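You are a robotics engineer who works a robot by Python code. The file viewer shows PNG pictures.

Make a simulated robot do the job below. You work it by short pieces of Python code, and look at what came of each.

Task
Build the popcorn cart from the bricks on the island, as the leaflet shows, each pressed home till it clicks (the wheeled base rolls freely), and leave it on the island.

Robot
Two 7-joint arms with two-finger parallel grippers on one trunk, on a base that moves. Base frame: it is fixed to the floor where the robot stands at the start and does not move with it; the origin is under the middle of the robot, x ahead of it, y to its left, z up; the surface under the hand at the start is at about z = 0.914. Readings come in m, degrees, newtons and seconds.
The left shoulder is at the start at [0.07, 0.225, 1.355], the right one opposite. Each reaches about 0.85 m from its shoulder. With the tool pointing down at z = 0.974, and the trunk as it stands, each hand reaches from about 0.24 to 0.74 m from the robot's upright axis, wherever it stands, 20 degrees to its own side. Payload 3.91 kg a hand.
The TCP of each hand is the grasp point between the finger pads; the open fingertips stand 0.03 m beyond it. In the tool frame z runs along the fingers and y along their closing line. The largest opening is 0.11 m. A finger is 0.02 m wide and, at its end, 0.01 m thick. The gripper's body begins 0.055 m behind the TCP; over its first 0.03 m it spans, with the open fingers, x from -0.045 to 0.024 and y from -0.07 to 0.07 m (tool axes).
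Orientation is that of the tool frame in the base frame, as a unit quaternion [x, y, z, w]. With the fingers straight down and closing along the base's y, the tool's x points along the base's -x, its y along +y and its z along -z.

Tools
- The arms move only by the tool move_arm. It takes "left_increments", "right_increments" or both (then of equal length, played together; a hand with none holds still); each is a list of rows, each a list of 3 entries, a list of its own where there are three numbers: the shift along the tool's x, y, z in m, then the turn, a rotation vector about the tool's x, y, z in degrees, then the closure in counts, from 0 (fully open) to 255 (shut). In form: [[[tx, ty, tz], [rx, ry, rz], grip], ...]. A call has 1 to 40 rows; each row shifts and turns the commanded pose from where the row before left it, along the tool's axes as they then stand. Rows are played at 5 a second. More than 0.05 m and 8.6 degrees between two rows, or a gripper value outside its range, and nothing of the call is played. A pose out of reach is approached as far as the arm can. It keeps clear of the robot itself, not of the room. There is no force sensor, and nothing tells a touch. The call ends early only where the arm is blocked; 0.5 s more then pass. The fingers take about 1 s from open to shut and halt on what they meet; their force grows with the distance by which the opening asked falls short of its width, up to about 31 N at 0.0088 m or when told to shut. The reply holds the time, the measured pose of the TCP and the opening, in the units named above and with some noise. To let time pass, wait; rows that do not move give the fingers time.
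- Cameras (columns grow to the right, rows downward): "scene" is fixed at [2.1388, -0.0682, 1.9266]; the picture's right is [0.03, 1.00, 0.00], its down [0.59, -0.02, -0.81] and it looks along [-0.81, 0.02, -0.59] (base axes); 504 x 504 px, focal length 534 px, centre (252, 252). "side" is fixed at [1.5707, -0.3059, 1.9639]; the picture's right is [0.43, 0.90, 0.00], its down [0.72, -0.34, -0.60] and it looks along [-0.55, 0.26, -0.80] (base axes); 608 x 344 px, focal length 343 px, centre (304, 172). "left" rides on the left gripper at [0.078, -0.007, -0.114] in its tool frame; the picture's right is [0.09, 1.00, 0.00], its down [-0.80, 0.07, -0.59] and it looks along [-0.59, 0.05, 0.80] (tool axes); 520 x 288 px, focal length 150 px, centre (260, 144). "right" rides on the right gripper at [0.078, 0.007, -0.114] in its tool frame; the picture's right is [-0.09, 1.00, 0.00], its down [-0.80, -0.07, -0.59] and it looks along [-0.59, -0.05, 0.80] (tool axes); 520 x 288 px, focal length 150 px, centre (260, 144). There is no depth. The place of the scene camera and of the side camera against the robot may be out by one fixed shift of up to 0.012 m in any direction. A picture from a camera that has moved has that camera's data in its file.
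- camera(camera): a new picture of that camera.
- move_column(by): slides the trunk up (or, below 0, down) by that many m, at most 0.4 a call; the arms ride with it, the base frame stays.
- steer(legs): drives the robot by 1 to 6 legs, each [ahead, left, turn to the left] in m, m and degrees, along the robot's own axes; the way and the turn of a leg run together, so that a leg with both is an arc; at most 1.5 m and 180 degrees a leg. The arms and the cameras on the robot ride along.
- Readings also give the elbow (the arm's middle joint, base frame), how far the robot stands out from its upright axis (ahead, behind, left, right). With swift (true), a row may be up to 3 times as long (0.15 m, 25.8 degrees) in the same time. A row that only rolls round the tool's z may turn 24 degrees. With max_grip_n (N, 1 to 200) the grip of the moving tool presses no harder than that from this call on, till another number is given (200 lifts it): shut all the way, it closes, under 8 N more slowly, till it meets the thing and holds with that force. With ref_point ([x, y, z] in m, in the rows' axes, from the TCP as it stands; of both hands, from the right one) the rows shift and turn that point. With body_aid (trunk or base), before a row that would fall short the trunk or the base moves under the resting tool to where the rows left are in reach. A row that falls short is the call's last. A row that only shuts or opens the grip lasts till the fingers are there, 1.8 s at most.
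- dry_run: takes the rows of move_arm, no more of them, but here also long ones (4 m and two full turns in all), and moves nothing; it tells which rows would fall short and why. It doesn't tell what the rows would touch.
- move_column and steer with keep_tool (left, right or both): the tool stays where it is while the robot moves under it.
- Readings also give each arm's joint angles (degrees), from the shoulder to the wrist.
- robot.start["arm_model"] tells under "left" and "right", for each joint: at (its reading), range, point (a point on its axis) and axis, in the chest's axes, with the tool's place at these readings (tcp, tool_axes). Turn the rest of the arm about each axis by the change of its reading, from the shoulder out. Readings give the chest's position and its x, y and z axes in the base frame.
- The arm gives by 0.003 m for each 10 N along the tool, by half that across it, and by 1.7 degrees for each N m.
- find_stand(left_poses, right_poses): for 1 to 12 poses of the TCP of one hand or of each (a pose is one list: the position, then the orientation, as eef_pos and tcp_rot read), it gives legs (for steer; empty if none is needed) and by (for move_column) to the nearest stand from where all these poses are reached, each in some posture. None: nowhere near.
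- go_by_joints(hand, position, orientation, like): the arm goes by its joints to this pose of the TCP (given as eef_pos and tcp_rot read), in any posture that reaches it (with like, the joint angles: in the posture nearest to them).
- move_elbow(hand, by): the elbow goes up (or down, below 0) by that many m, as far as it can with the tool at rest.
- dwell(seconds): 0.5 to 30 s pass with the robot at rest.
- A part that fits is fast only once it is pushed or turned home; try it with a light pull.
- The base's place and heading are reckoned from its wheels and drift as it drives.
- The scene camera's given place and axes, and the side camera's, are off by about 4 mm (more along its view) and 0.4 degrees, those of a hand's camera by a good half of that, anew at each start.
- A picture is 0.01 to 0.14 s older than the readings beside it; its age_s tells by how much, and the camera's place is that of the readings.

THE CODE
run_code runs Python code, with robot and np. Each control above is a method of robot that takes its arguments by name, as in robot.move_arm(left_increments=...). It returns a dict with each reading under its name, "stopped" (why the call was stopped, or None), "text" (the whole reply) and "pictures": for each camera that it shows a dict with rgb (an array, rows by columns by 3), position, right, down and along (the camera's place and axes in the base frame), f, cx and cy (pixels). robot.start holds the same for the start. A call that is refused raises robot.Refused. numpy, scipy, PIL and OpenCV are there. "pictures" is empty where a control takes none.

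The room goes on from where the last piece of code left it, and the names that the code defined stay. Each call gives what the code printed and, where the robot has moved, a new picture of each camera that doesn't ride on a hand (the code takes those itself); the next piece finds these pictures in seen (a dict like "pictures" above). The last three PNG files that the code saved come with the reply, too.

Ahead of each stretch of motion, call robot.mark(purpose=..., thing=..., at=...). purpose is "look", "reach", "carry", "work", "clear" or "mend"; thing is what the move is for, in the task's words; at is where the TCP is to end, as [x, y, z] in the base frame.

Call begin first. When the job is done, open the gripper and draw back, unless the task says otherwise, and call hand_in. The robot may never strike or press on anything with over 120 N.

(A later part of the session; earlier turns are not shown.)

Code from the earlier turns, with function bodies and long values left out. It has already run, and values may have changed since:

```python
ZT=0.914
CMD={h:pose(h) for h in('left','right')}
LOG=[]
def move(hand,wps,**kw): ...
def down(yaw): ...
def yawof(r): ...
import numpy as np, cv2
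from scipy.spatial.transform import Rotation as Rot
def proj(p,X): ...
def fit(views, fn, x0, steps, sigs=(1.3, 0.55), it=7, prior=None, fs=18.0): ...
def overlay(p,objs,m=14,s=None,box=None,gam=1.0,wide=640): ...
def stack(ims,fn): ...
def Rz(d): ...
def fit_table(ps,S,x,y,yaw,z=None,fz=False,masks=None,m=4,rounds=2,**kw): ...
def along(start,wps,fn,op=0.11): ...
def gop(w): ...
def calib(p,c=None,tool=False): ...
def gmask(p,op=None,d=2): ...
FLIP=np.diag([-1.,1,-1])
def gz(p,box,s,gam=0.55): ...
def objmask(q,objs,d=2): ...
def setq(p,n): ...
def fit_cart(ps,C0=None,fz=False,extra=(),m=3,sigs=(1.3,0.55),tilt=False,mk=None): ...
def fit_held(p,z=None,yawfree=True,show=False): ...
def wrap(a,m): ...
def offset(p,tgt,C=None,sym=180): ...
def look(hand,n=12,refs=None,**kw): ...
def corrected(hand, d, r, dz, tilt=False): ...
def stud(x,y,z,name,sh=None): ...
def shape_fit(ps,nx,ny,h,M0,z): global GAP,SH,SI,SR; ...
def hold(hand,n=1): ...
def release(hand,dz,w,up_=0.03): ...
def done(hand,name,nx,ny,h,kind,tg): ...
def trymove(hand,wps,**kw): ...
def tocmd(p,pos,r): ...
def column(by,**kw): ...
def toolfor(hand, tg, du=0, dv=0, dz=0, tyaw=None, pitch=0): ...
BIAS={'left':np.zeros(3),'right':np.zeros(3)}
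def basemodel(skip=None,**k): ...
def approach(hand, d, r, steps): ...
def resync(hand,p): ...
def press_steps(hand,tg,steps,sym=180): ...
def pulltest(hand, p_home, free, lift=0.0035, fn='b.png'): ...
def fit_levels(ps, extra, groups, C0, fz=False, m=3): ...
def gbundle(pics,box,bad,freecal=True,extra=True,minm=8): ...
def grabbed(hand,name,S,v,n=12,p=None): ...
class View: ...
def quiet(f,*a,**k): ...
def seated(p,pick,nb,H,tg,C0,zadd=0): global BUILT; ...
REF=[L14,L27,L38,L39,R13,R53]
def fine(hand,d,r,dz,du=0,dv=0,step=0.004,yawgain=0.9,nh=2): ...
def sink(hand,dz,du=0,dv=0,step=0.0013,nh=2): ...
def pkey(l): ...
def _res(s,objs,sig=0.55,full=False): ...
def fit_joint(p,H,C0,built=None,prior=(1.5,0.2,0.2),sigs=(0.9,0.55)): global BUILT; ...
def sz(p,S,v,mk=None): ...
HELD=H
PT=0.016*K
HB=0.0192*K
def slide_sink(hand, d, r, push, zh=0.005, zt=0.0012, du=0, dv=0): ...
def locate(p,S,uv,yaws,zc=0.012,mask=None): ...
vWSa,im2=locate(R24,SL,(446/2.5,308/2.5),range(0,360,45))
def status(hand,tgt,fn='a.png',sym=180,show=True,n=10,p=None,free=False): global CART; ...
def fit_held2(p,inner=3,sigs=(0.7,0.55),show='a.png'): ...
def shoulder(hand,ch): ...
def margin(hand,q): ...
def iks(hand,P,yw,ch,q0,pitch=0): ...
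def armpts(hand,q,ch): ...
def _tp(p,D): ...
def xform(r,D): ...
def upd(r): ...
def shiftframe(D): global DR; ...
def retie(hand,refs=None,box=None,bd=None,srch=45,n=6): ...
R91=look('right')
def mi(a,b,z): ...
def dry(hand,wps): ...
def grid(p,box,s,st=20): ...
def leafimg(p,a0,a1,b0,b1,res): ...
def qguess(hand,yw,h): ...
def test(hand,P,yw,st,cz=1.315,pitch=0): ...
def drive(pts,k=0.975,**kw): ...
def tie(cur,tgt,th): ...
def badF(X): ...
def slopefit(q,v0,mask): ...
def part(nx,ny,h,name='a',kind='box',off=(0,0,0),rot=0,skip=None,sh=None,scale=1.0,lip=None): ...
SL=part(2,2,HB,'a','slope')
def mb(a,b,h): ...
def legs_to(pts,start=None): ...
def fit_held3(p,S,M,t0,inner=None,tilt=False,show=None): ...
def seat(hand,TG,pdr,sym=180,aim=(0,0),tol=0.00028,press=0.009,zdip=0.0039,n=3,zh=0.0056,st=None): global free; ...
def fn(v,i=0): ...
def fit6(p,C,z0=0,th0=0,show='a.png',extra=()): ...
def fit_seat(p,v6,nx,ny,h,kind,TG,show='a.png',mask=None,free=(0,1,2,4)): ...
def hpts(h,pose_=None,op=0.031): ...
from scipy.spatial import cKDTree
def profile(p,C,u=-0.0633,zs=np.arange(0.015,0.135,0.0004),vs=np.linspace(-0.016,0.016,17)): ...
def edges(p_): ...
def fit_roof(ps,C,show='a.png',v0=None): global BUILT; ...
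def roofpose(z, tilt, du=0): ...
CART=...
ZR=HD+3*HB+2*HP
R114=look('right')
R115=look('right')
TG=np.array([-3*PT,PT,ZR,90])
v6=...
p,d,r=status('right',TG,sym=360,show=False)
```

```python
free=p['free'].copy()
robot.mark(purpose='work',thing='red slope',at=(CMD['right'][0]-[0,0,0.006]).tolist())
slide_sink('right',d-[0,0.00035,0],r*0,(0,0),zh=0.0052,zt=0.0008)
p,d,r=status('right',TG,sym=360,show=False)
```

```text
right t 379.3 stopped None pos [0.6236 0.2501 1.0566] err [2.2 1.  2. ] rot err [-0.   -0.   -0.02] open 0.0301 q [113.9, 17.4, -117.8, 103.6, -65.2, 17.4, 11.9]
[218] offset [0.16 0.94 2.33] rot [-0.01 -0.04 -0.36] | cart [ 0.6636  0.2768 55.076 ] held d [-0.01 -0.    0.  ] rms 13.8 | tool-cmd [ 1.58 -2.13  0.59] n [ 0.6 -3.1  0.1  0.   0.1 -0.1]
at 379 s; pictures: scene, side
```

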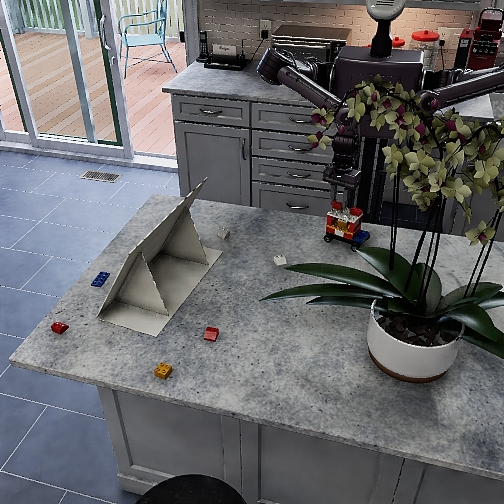

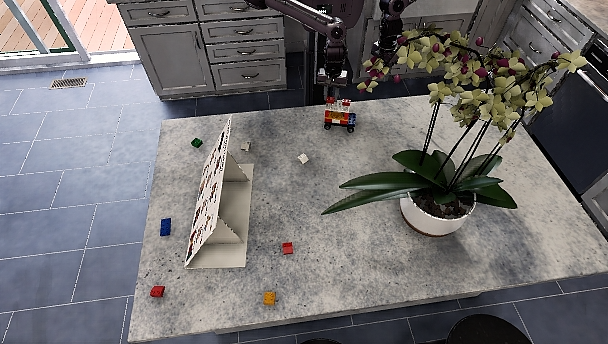

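```python
HELD['right']['t']=np.array([0.0002,0,0.0362])
sink('right',0.0045,step=0.0015,nh=1)
p,d,r=status('right',TG,sym=360,show=False);v6=fit6(p,CART,show=None)
if abs(v6[5])<1.8:
    sink('right',0.0045,step=0.0015)
    p,d,r=status('right',TG,sym=360);v6=fit6(p,CART,show=None)
```

```text
right t 380.5 stopped None pos [0.6223 0.2501 1.0533] err [0.9 1.  3.2] rot err [-0.   -0.   -0.02] open 0.0301 q [113.5, 17.3, -117.9, 103.4, -65.0, 17.0, 11.9]
[219] offset [0.12 0.13 0.77] rot [-0.02 -0.1  -0.34] | cart [ 0.6637  0.2769 55.0363] held d [-0.01 -0.    0.  ] rms 13.1 | tool-cmd [ 1.68 -2.01  2.53] n [ 0.4 -2.4  0.4  0.2  0.1 -0. ]
cart [ 0.663   0.2765 55.2585  0.0014  0.5774  0.048 ] 13.5
held in cart frame [ 0.87  0.93 -0.84] [-0.59  0.35 89.44]
right t 381.6 stopped None pos [0.6236 0.2495 1.051 ] err [2.2 0.4 5.4] rot err [-0.07 -0.22  0.2 ] open 0.0301 q [113.4, 17.2, -117.9, 103.3, -64.9, 16.7, 12.0]
[220] offset [0.15 0.15 0.03] rot [-0.25 -0.12 -0.36] | cart [ 0.6639  0.2772 55.0253] held d [-0.01 -0.    0.  ] rms 13.2 | tool-cmd [ 1.72 -1.61  6.29] n [-0.3 -2.1  0.6  0.2  0.  -0.1]
cart [ 0.6633  0.2768 55.2028  0.0014  0.4503  0.0197] 13.5
held in cart frame [ 0.84  0.84 -1.52] [-0.66  0.44 89.46]
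at 382 s; pictures: scene, side, a.png
```

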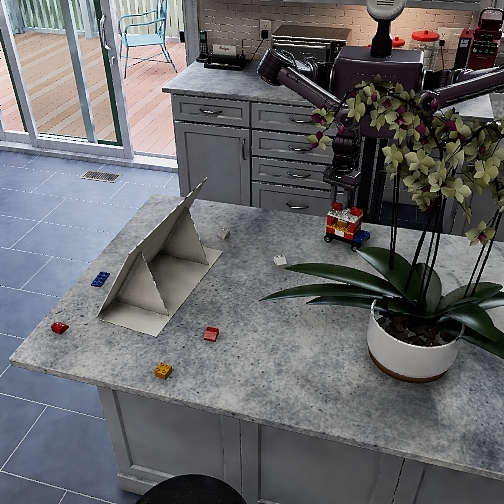

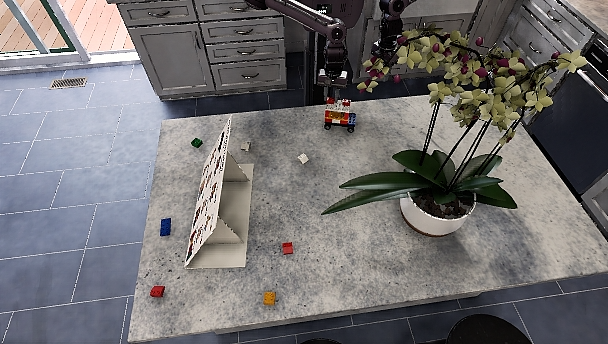

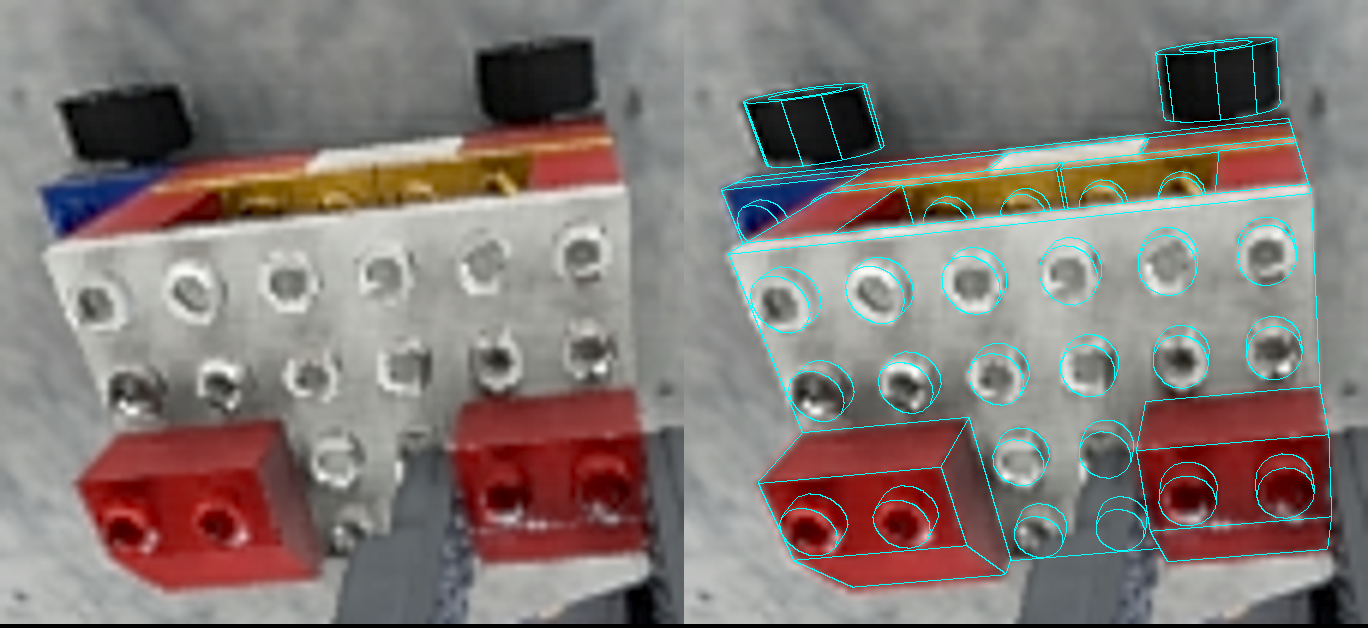

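```python
q,a,b=pulltest('right',p,free,lift=0.0035);v6=fit6(q,CART,0.002,0.5,show=None)
print(vWSa)
```

```text
right t 382.8 stopped None pos [0.6233 0.2496 1.056 ] err [ 1.8 -0.1 -0.3] rot err [-0.22  0.07  0.09] open 0.0301 q [113.8, 17.2, -117.5, 103.5, -65.5, 17.3, 12.1]
loc 221 450 n [ 0.07 -2.66  1.23  0.05  0.04 -0.  ] res 0.08 tool [0.6226 0.2479 1.0551] -cmd [ 1.1  -1.86 -1.21] [-0.1   0.05 -0.05]
hand rose 3.23 cart rose 1.85 [ 0.6631  0.2776 54.9357  0.0024]
cart [ 0.6616  0.2766 55.1149  0.0033  0.5895  0.8048] 12.7
held in cart frame [ 0.45  0.48 -0.85] [-1.01 -0.07 89.58]
[  0.6234  -0.1309 -38.4572]
at 383 s; pictures: scene, side, b.png
```

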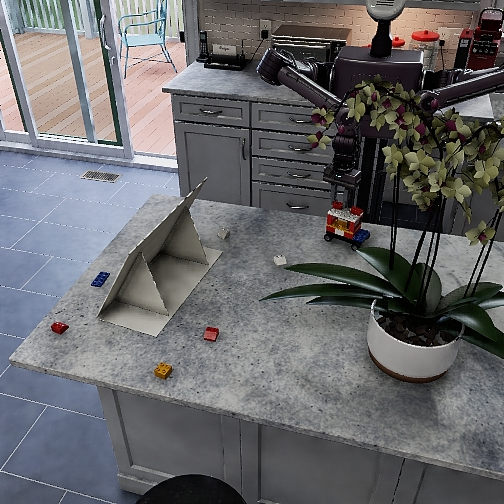

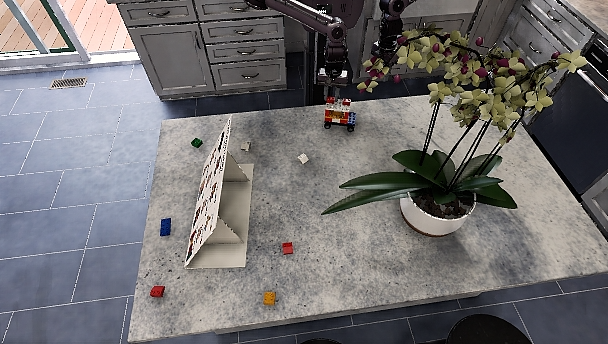

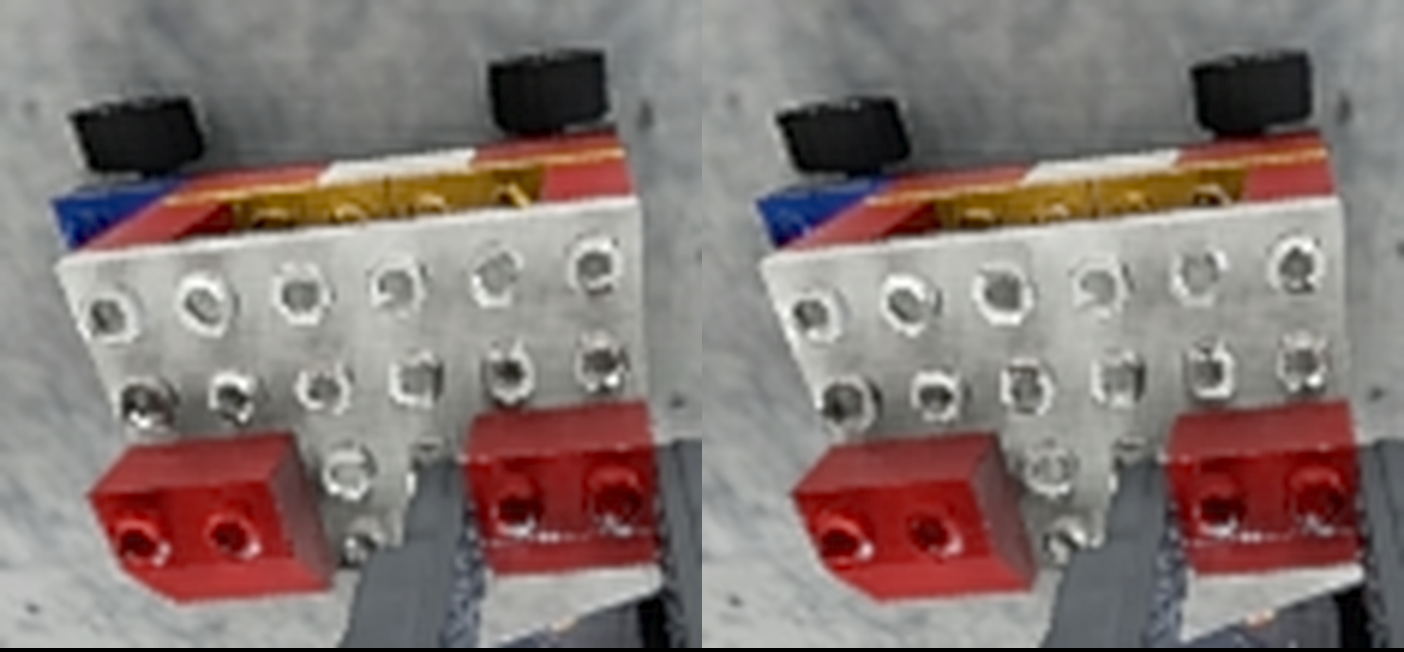

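```python
robot.mark(purpose='clear',thing='red slope',at=(CMD['right'][0]+[0,0,0.03]).tolist())
move('right',release('right',0.0032,0.044,0.03));done('right','red slope',2,2,HB,'slope',TG)
R116=look('right');v,e,o=fit_cart([R116]);CART=v[:3].copy();print(CART,e);fit_levels([R116],(),[[10],[11],[12]],CART)
stack([overlay(R116['q'],o,gam=0.7,m=6,wide=600)],'b.png')
vW,im=locate(R114,SL,proj(R114['q'],np.array([0.783,0.047,ZT+0.012])),[17]);vW_,_=locate(R91,SL,(96,54),[17])
g=gop(0.03);c=np.r_[vW[:2],0]-Rz(vW[2])[:,0]*PT/2;ph=np.r_[c[:2],0.99]-BIAS['right'];p0,r0=CMD['right']
robot.mark(purpose='reach',thing='white slope',at=np.r_[c[:2],0.963].tolist())
wps=[(np.r_[p0[:2]*0.45+ph[:2]*0.55,1.075],down(124),g),(ph,down(vW[2]+90),g,0.03),(ph,down(vW[2]+90),g)]
r=trymove('right',wps)
R117=look('right');v,e,o=fit_table([R117['q']],SL,*vW,masks=[gmask(R117)]);print(v,e);stack([overlay(R117['q'],o,wide=500)],'a.png')
```

```text
right t 384.5 stopped None pos [0.6239 0.2506 1.0817] err [ 2.4  0.9 -1.4] rot err [-0.33  0.11  0.09] open 0.0443 q [117.5, 17.7, -116.4, 104.2, -67.0, 20.9, 12.2]
loc 222 495 n [ 0.88 -2.27 -0.5   0.06  0.04 -0.13] res 0.08 tool [0.6228 0.2477 1.0823] -cmd [ 1.28 -2.07 -0.83] [-0.11  0.08 -0.09]
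[ 0.6649  0.2806 55.3849] 14.358405388310773
levels [ 0.6649  0.2805 55.3571] [0.13 0.25 1.1 ] 14.5
[(np.float64(11.3), [0.7824, 0.0487, 15.6065])]
[(np.float64(9.9), [0.7826, 0.0489, 16.0988])]
right t 387.0 stopped None pos [0.7739 0.048  0.9916] err [-0.1 -0.6  1.6] rot err [-0.23 -0.11 -0.12] open 0.0305 q [96.5, 9.5, -130.5, 42.9, -65.4, 32.2, 5.3]
loc 223 469 n [-0.49 -1.6  -0.5   0.07  0.06 -0.06] res 0.07 tool [0.7736 0.0473 0.9909] -cmd [-0.29 -1.22  0.87] [-0.22 -0.19 -0.23]
[ 0.7827  0.0488 17.585 ] 11.081151263458352
at 387 s; pictures: scene, side, b.png, a.png
```

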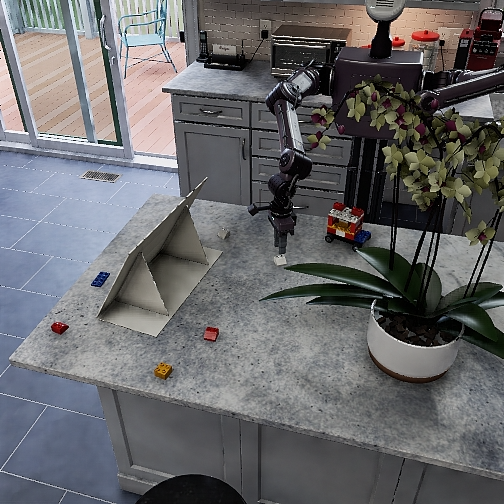

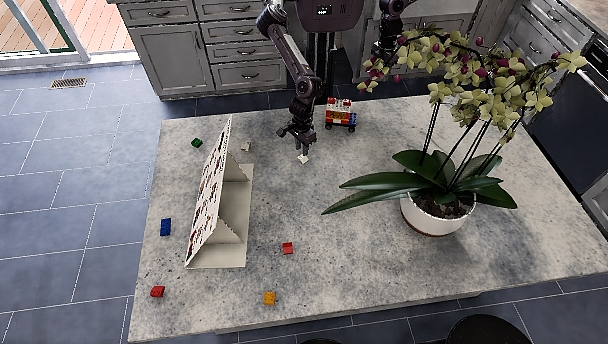

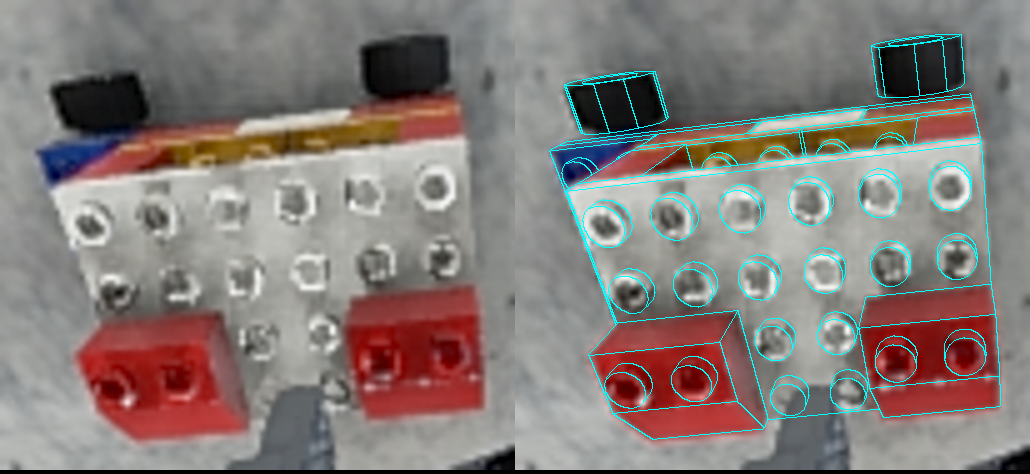

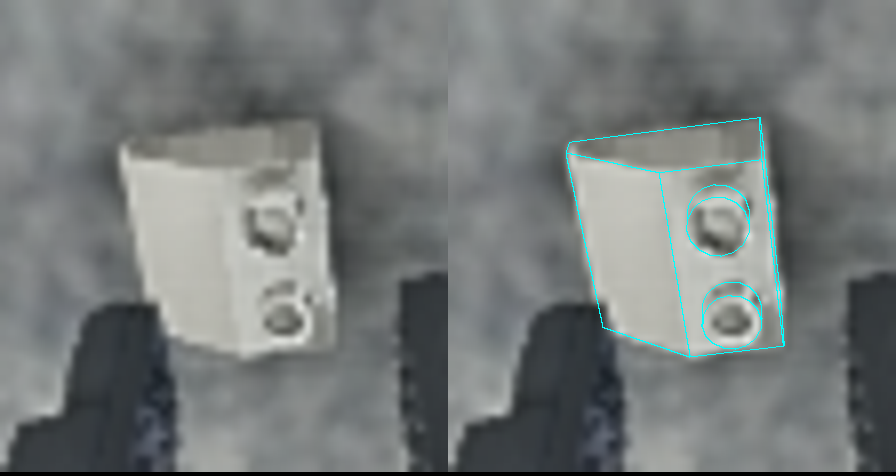

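```python
vW=v.copy();vW[2]=17.0
def studtool(v,dz): return np.r_[v[:2]-Rz(v[2])[:2,0]*PT/2,ZT+HB+0.030+dz],down(v[2]+90)
pc,rc=tocmd(R117,*studtool(vW,0.0065))
r=trymove('right',[(pc,rc,gop(0.0145),0.008),(pc,rc,gop(0.0145)),(pc,rc,gop(0.0145))])
R118=look('right',refs=REF+[R117]);v,e,o=fit_table([R118['q'],R117['q']],SL,*vW,masks=[gmask(R118),gmask(R117)]);print(v,e);stack([overlay(R118['q'],o,wide=500)],'a.png')
pt,Mt=R118['tool'];print('stud row in tool',(Mt.T@(studtool(v,0)[0]-pt)*1000).round(2),yawof(Rot.from_matrix(Mt))-90)
```

```text
right t 388.8 stopped None pos [0.7757 0.0479 0.9687] err [ 0.3  0.2 -0. ] rot err [-0.28  0.21  0.13] open 0.0145 q [92.0, 7.6, -128.7, 37.0, -66.0, 30.9, 0.5]
loc 224 732 n [-0.58  0.49 -0.16  0.04 -0.05 -0.04] res 0.05 tool [0.7761 0.0475 0.9688] -cmd [ 0.7  -0.25  0.07] [-0.21 -0.02 -0.03]
[ 0.7825  0.0489 17.7742] 12.12819710356293
stud row in tool [0.63 1.37 5.71] 17.2013062624805
at 389 s; pictures: scene, side, a.png
```

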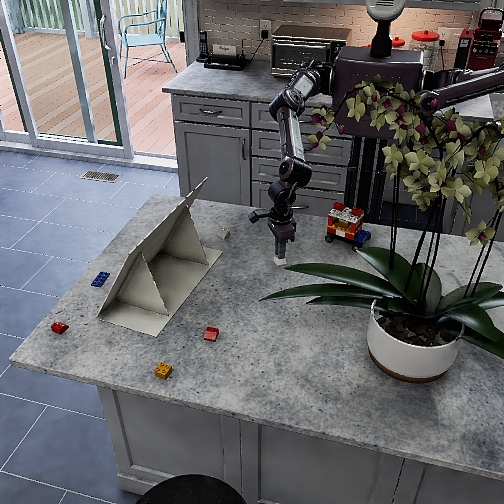

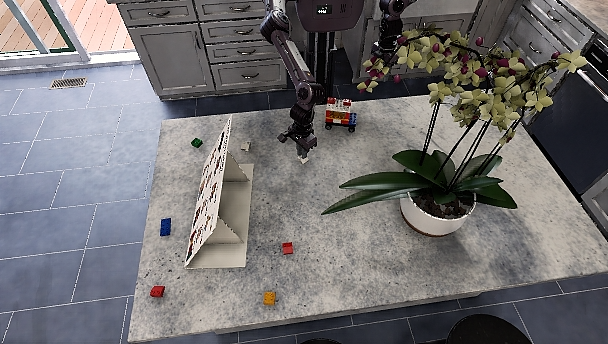

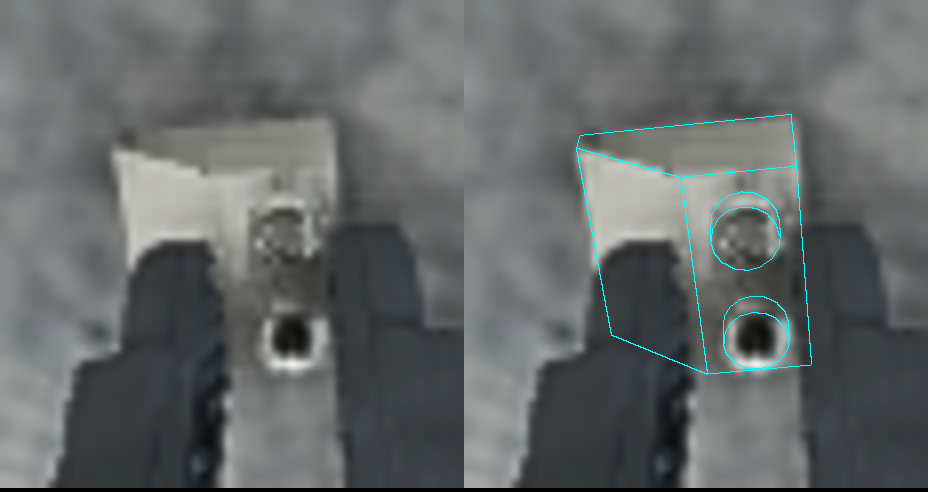

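```python
vW=v.copy()
pc,rc=tocmd(R118,*studtool(vW,0.0003))
r=trymove('right',[(pc+[0,0,0.004],rc,gop(0.0145)),(pc,rc,gop(0.0145),0.002),(pc,rc,gop(0.0145)),(pc,rc,gop(0.0145))])
R119=look('right',refs=REF+[R117]);pt,Mt=R119['tool'];e_=(Mt.T@(studtool(vW,0)[0]-pt)*1000);print('stud row in tool',e_.round(2))
if -0.3<e_[2]<0.9 and abs(e_[1])<1.5:
    move('right',[(pc,rc,255)])
    R120=look('right',refs=REF+[R117]);pt,Mt=R120['tool'];t=Mt.T@(np.r_[vW[:2],ZT]-pt);print(t);t[1]=-PT/2
    HELD['right']=dict(name='white slope',S=SL,M=FLIP@Rz(-90),t=t,pick=R120)
    print(fit_held(R120)[1]);M_,t_=fit_held2(R120,inner=4)
```

```text
right t 389.9 stopped None pos [0.7748 0.0466 0.9643] err [ 0.6 -0.1  1. ] rot err [-0.12  0.23 -0.03] open 0.0145 q [91.4, 7.5, -129.1, 36.6, -65.5, 31.0, 0.0]
loc 225 703 n [-0.85 -1.06  0.2  -0.04  0.03 -0.01] res 0.06 tool [0.7749 0.0459 0.9638] -cmd [ 0.66 -0.81  0.46] [-0.19  0.02 -0.09]
stud row in tool [-0.53 -0.2   0.69]
right t 390.7 stopped None pos [0.775  0.0464 0.9647] err [ 0.8 -0.3  1.4] rot err [-0.12  0.23 -0.03] open 0.0087 q [91.4, 7.4, -129.2, 36.3, -65.6, 31.2, -0.1]
loc 226 713 n [-0.78 -0.94  0.24 -0.05  0.03 -0.01] res 0.06 tool [0.7751 0.0458 0.9642] -cmd [ 0.83 -0.9   0.91] [-0.2   0.06 -0.07]
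[-0.0008 -0.0081  0.0502]
held t [-0.83 -8.54 50.22] dyaw 0.37 rms 12.7
[-0.0008 -0.0085  0.0502]
held t [-1.12 -8.62 50.22] dyaw 0.62 rms 6.4
at 391 s; pictures: scene, side, a.png
```

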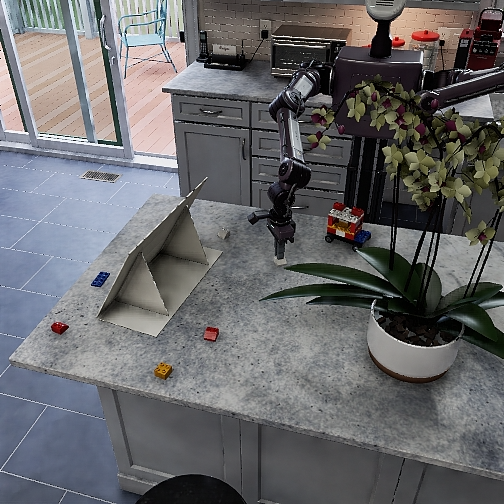

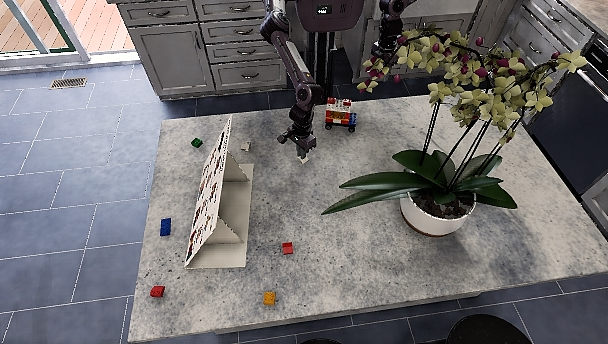

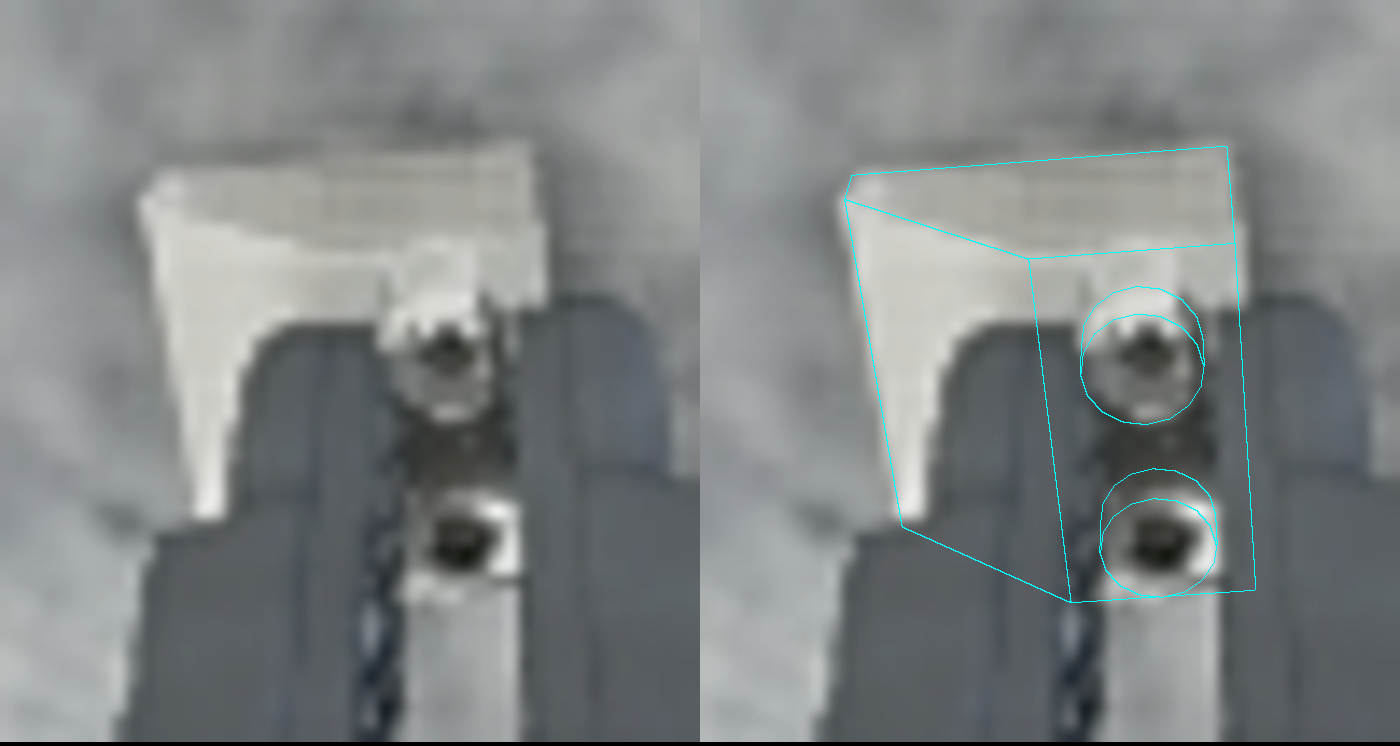

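```python
HELD['right']['t']=np.array([-0.0009,-0.0082,0.0499])
TG=np.array([-PT,PT,ZR,90])
robot.mark(purpose='carry',thing='white slope',at=toolfor('right',TG,tyaw=180)[0].tolist())
p0,r0=CMD['right'];move('right',[(p0+[0,0,0.004],r0,255),(p0+[0,0,0.022],r0,255,0.018)])
R121=look('right',refs=REF+[R117])
def fit_held6(p,free,inner=None,show='a.png'):
    H=HELD[p['cam']];q=calib(p,tool=True);piv=np.array([0,0,0.029])
    def fn(v,i=0):
        w=np.zeros(6);w[list(free)]=v;Rr=Rot.from_rotvec(np.radians(w[3:])).as_matrix();return [(H['S'],Rr@H['M'],piv+Rr@(H['t']-piv)+w[:3]/1000)]
    v=np.zeros(len(free));mk=gmask(p,d=1)
    if inner: mk=mk|(cv2.erode(objmask(q,fn(v),0).astype(np.uint8),np.ones((2*inner+1,2*inner+1),np.uint8))>0)
    v,e=fit([View(q,fn(v),m=3,mask=mk)],fn,v,[.3 if k<3 else .7 for k in free],sigs=(0.7,0.55));print(p['id'],dict(zip(free,v.round(2).tolist())),round(e,1))
    if show: stack([overlay(q,fn(v),gam=0.9,m=10,wide=600)],show)
    return v
for x in(R120,R121): fit_held6(x,(0,1,5),inner=4,show=None);fit_held6(x,(0,3),inner=4)
stack([np.hstack([gz(x,(228,92,284,152),10,0.9) for x in(R120,R121)])],'b.png')
```

```text
right t 391.7 stopped None pos [0.7752 0.0473 0.9875] err [0.9 0.6 2.2] rot err [-0.21  0.3  -0.03] open 0.0087 q [94.1, 8.4, -128.3, 38.6, -67.6, 31.2, -0.3]
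loc 227 779 n [-1.44 -0.24 -1.15  0.05 -0.04 -0.03] res 0.05 tool [0.7751 0.0461 0.9866] -cmd [ 0.8  -0.56  1.24] [-0.18  0.04 -0.05]
226 {0: -0.23, 1: -0.34, 5: 0.79} 6.3
226 {0: -0.1, 3: 0.93} 6.4
227 {0: -0.14, 1: -0.37, 5: 0.67} 7.9
227 {0: 0.06, 3: 0.96} 8.0
at 392 s; pictures: scene, side, a.png, b.png
```

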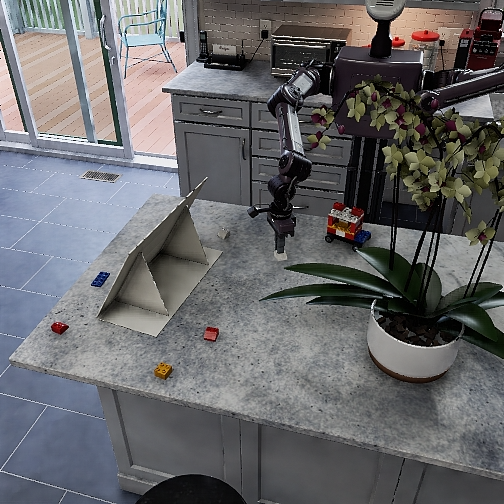

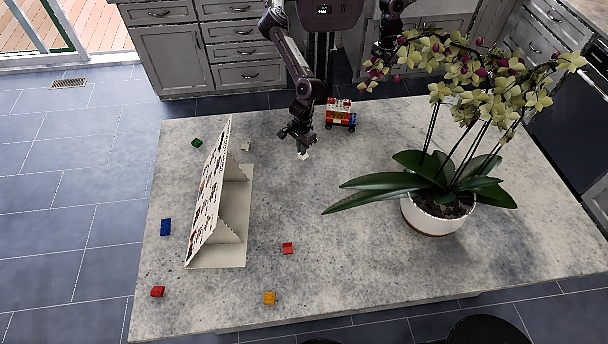

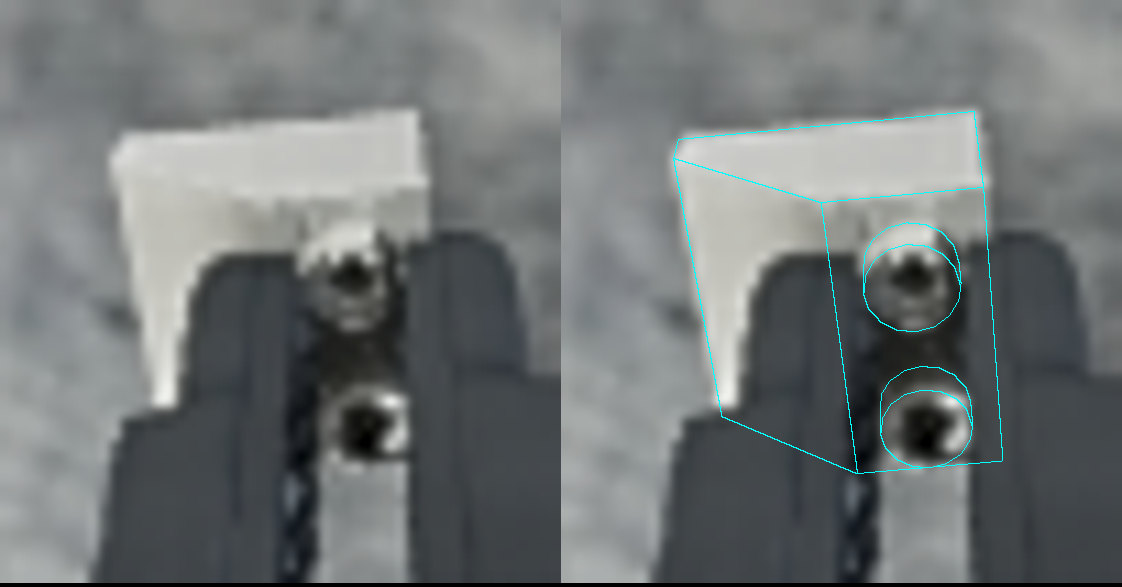

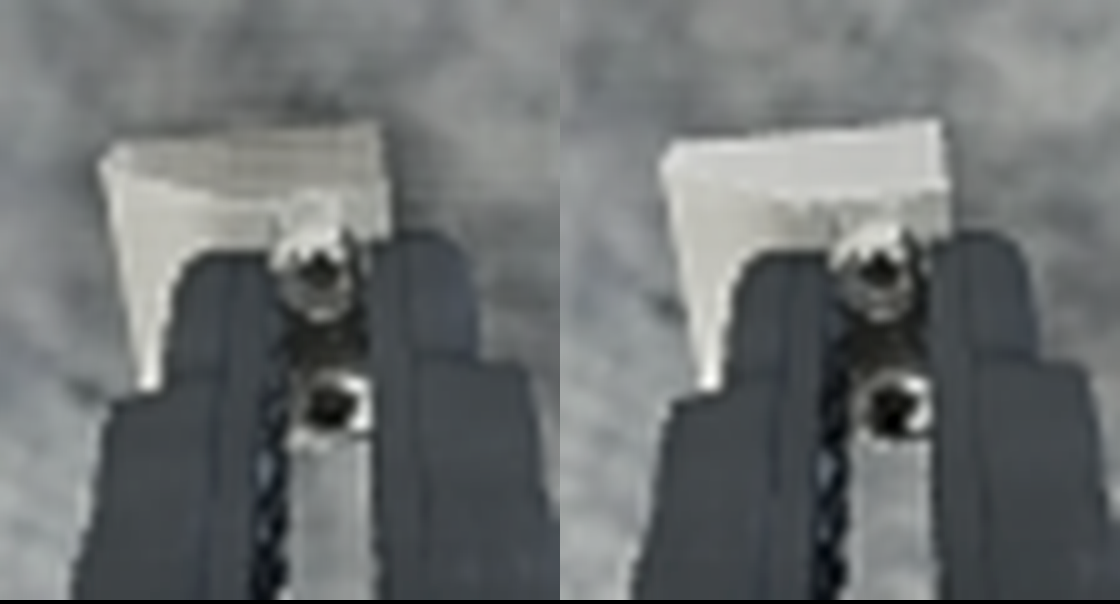

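```python
HELD['right']['t']=np.array([-0.0009,-0.0083,0.0499]);HELD['right']['M']=Rz(0.3)@FLIP@Rz(-90)
BIAS['right']=np.array([0.0012,-0.002,-0.0005])
ph,rh=toolfor('right',TG,dz=0.029,tyaw=180);p0,r0=CMD['right']
wps=[(np.r_[p0[:2]*0.7+ph[:2]*0.3,1.075],down(150),255),(np.r_[p0[:2]*0.3+ph[:2]*0.7,1.112],down(195),255),(ph+[0,0,0.012],rh,255),(ph,rh,255,0.006),(ph,rh,255),(ph,rh,255)]
T_=cKDTree(hpts('left',op=0.052));print(ph,'hand-hand',along(CMD['right'],wps,lambda X:T_.query(X)[0].min(),0.01))
r=trymove('right',wps)
if r: p,d,r=status('right',TG,sym=360);status('right',TG,sym=360,p=p,free=True,show=False)
```

```text
[0.6489 0.2745 1.095 ] hand-hand [np.float64(0.269), np.float64(0.168), np.float64(0.069), np.float64(0.069), np.float64(0.069), np.float64(0.069)]
right t 396.7 stopped None pos [0.6498 0.2764 1.0955] err [1.  1.8 0.5] rot err [-0.11  0.2  -0.21] open 0.0087 q [124.5, 8.0, -124.2, 98.2, -57.0, 29.9, -74.4]
[228] offset [ 0.05 -0.64 29.28] rot [ 0.29  0.18 -0.38] | cart [ 0.6645  0.2806 55.3141] held d [-0. -0. -0.] rms 12.0 | tool-cmd [ 1.73 -2.34 -0.26] n [ 0.9 -3.6 -0.9 -0.1  0.2 -0. ]
[228] offset [ 0.4  -0.13 29.28] rot [0.29 0.18 0.2 ] | cart [ 0.6645  0.2806 55.3169] held d [ 0.35 -0.54 -0.58] rms 12.0 | tool-cmd [ 1.73 -2.34 -0.26] n [ 0.9 -3.6 -0.9 -0.1  0.2 -0. ]
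at 397 s; pictures: scene, side, a.png
```

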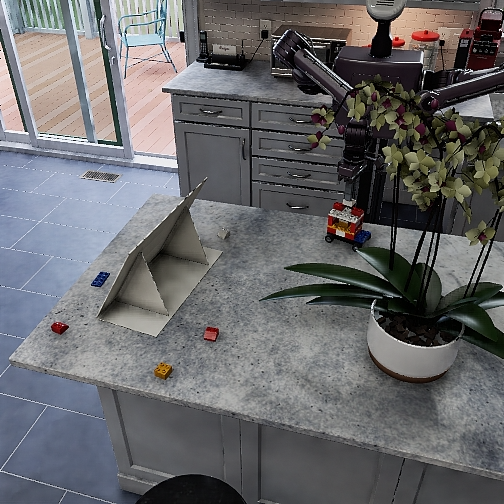

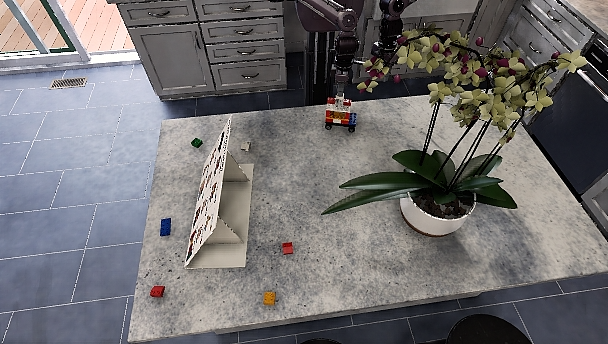

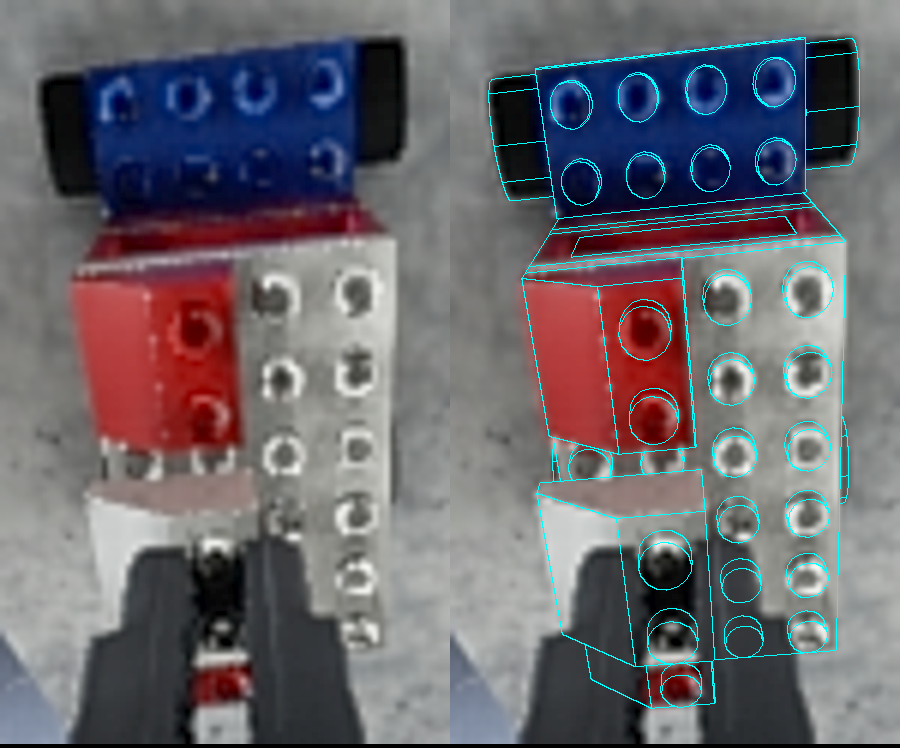

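```python
HELD['right']['t']=np.array([-0.00075,-0.0085,0.0499]);HELD['right']['M']=FLIP@Rz(-90)
p,d,r=status('right',TG,sym=360,p=p,show=False)
robot.mark(purpose='work',thing='white slope',at=(CMD['right'][0]-[0,0,0.029]).tolist())
fine('right',d*[0.7,0.7,1],r*0,0.0207,step=0.003)
p,d,r=status('right',TG,sym=360,show=False);free=p['free'].copy()
if abs(d[0])<0.0006:
    sink('right',d[2]-0.0165,du=-0.7*d[0],dv=-0.7*d[1],step=0.0014);p,d,r=status('right',TG,sym=360)
```

```text
[228] offset [ 0.2  -0.44 29.28] rot [ 0.29  0.18 -0.08] | cart [ 0.6645  0.2806 55.3146] held d [-0. -0. -0.] rms 12.0 | tool-cmd [ 1.73 -2.34 -0.26] n [ 0.9 -3.6 -0.9 -0.1  0.2 -0. ]
right t 398.0 stopped None pos [0.6508 0.2747 1.0869] err [2.3 0.2 0.4] rot err [-0.11  0.2  -0.21] open 0.0087 q [123.5, 7.8, -124.6, 98.1, -56.5, 28.9, -74.4]
[229] offset [ 0.21 -1.03 20.69] rot [ 0.32  0.18 -0.28] | cart [ 0.6646  0.2805 55.501 ] held d [ 0. -0. -0.] rms 11.5 | tool-cmd [ 2.68 -2.87 -0.28] n [ 1.3 -3.6 -1.   0.   0.1 -0.1]
right t 399.3 stopped None pos [0.6506 0.275  1.0826] err [2.7 0.1 0.3] rot err [-0.11  0.2  -0.05] open 0.0087 q [123.1, 7.8, -124.7, 98.3, -56.3, 28.3, -74.2]
[230] offset [ 0.06  0.42 16.65] rot [ 0.3   0.19 -0.25] | cart [ 0.6644  0.2802 55.4896] held d [ 0.   -0.01 -0.  ] rms 11.5 | tool-cmd [ 1.79 -2.74 -0.12] n [ 1.4 -2.5  0.1  0.1  0.2 -0.1]
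at 399 s; pictures: scene, side, a.png
```

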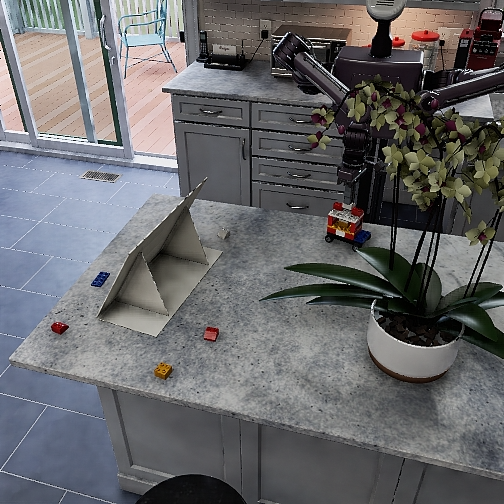

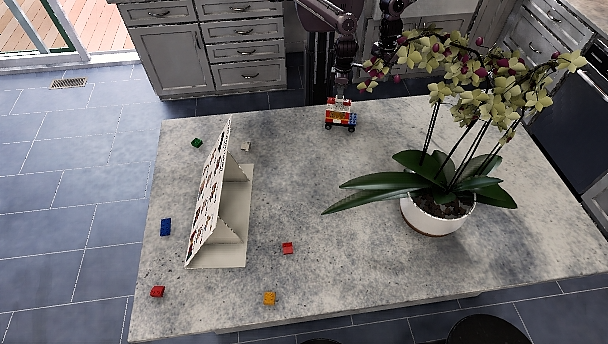

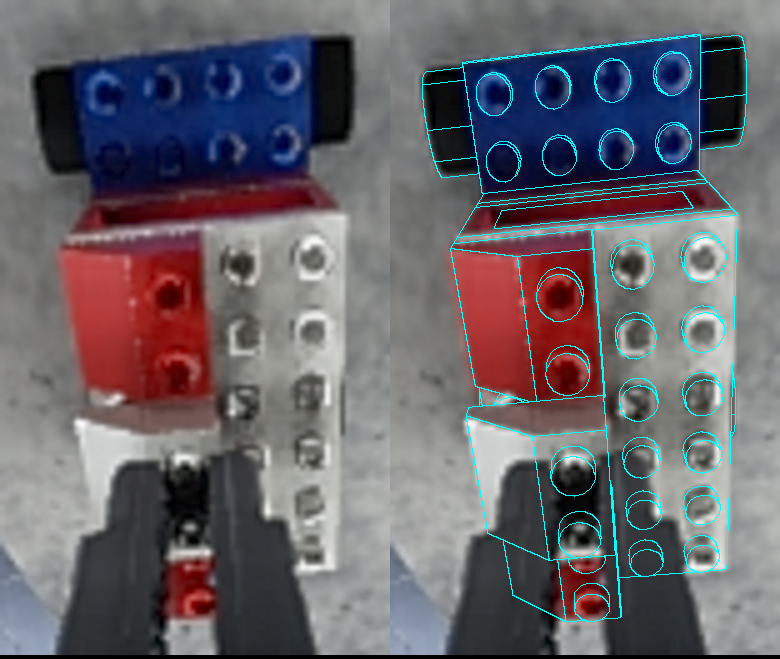

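```python
import inspect
robot.mark(purpose='work',thing='white slope',at=list(map(float,CMD['right'][0]-[0,0,d[2]])))
fine('right',d,r,0.0058,dv=0.0001,step=0.003)
p,d,r=status('right',TG,sym=360)
```

```text
right t 400.6 stopped None pos [0.6497 0.2726 1.0711] err [ 1.6 -2.1 -0.3] rot err [-0.11  0.2  -0.43] open 0.0087 q [121.7, 7.5, -125.3, 98.0, -55.6, 27.0, -74.1]
[231] offset [ 0.27 -0.72  5.03] rot [ 0.3   0.19 -0.15] | cart [ 0.6641  0.2799 55.3451] held d [ 0.   -0.01 -0.  ] rms 10.8 | tool-cmd [ 2.31 -3.22 -0.89] n [ 0.4 -4.   0.6 -0.1  0.2 -0.1]
at 401 s; pictures: scene, side, a.png
```

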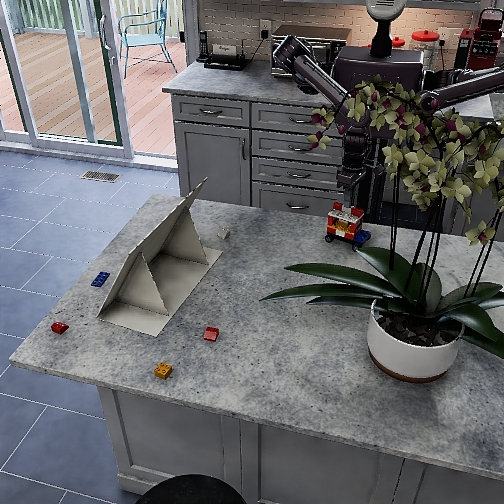

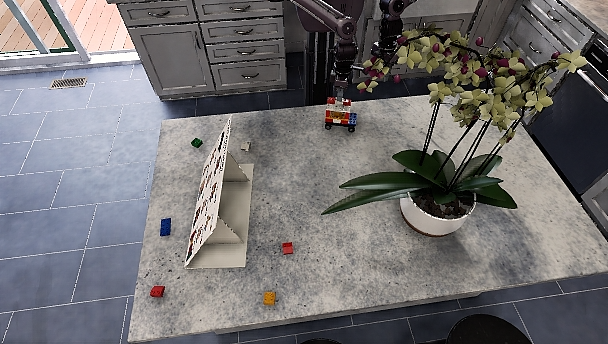

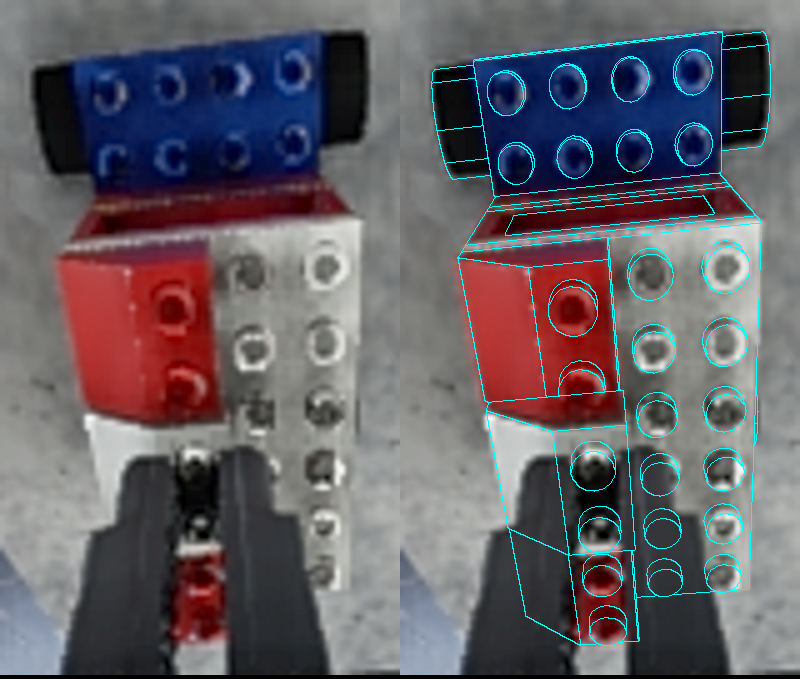

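```python
free=p['free'].copy()
slide_sink('right',d*[0,0.85,1],r,(0,0),zh=0.0052,zt=0.002)
p,d,r=status('right',TG,sym=360)
```

```text
right t 401.9 stopped None pos [0.6484 0.2754 1.0688] err [0.8 0.3 0.4] rot err [ 0.05  0.15 -0.27] open 0.0087 q [121.5, 7.5, -125.4, 98.0, -55.5, 26.8, -74.1]
[232] offset [0.41 0.08 3.71] rot [0.24 0.13 0.03] | cart [ 0.664   0.2798 55.2317] held d [-0.   -0.01 -0.  ] rms 11.1 | tool-cmd [ 2.05 -3.09  0.83] n [ 1.1 -2.3 -0.1 -0.   0.1 -0.1]
at 402 s; pictures: scene, side, a.png
```

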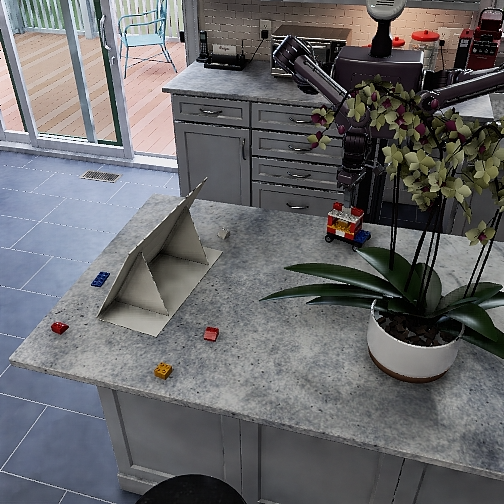

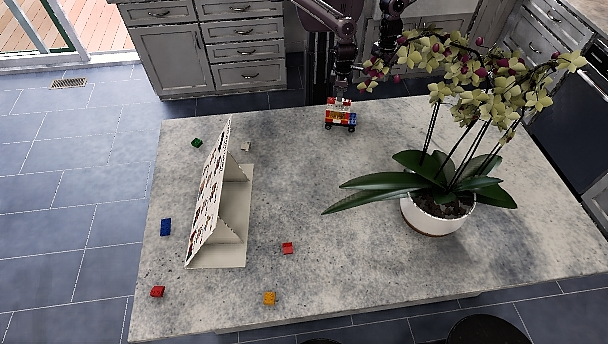

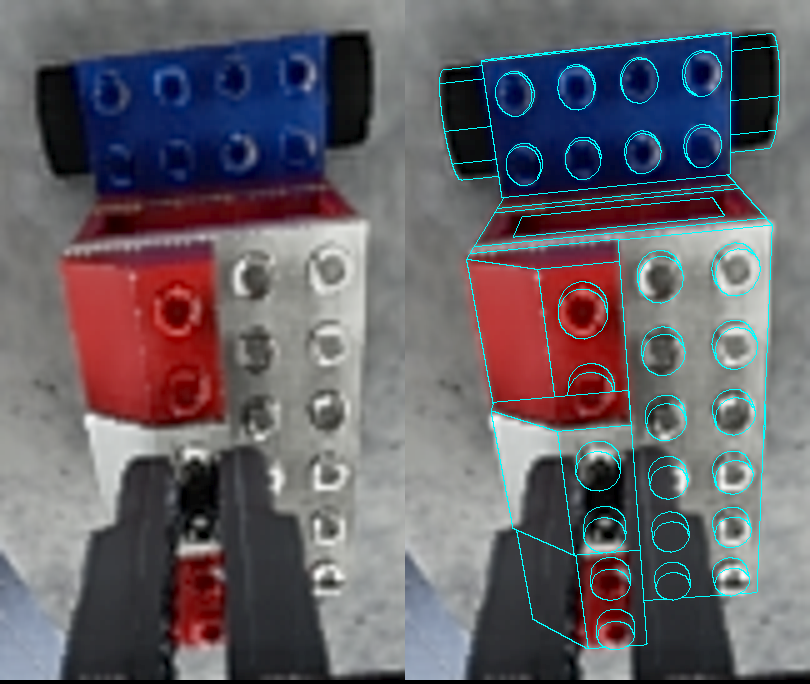

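```python
sink('right',0.0075,step=0.0018)
p,d,r=status('right',TG,sym=360)
print(fit_held6(p,[2,3,4])[:2] if False else '')
```

```text
right t 403.4 stopped None pos [0.6505 0.2764 1.0681] err [2.9 1.4 7.2] rot err [ 0.15 -0.05 -0.27] open 0.0087 q [121.0, 7.4, -125.5, 97.6, -55.2, 26.3, -74.2]
[233] offset [ 0.37 -0.09  0.75] rot [ 0.17 -0.12  0.08] | cart [ 0.6649  0.2812 55.1399] held d [-0.   -0.01 -0.  ] rms 10.8 | tool-cmd [ 2.91 -1.93  5.38] n [ 0.5 -1.7 -0.4 -0.   0.1 -0.1]
at 403 s; pictures: scene, side, a.png
```

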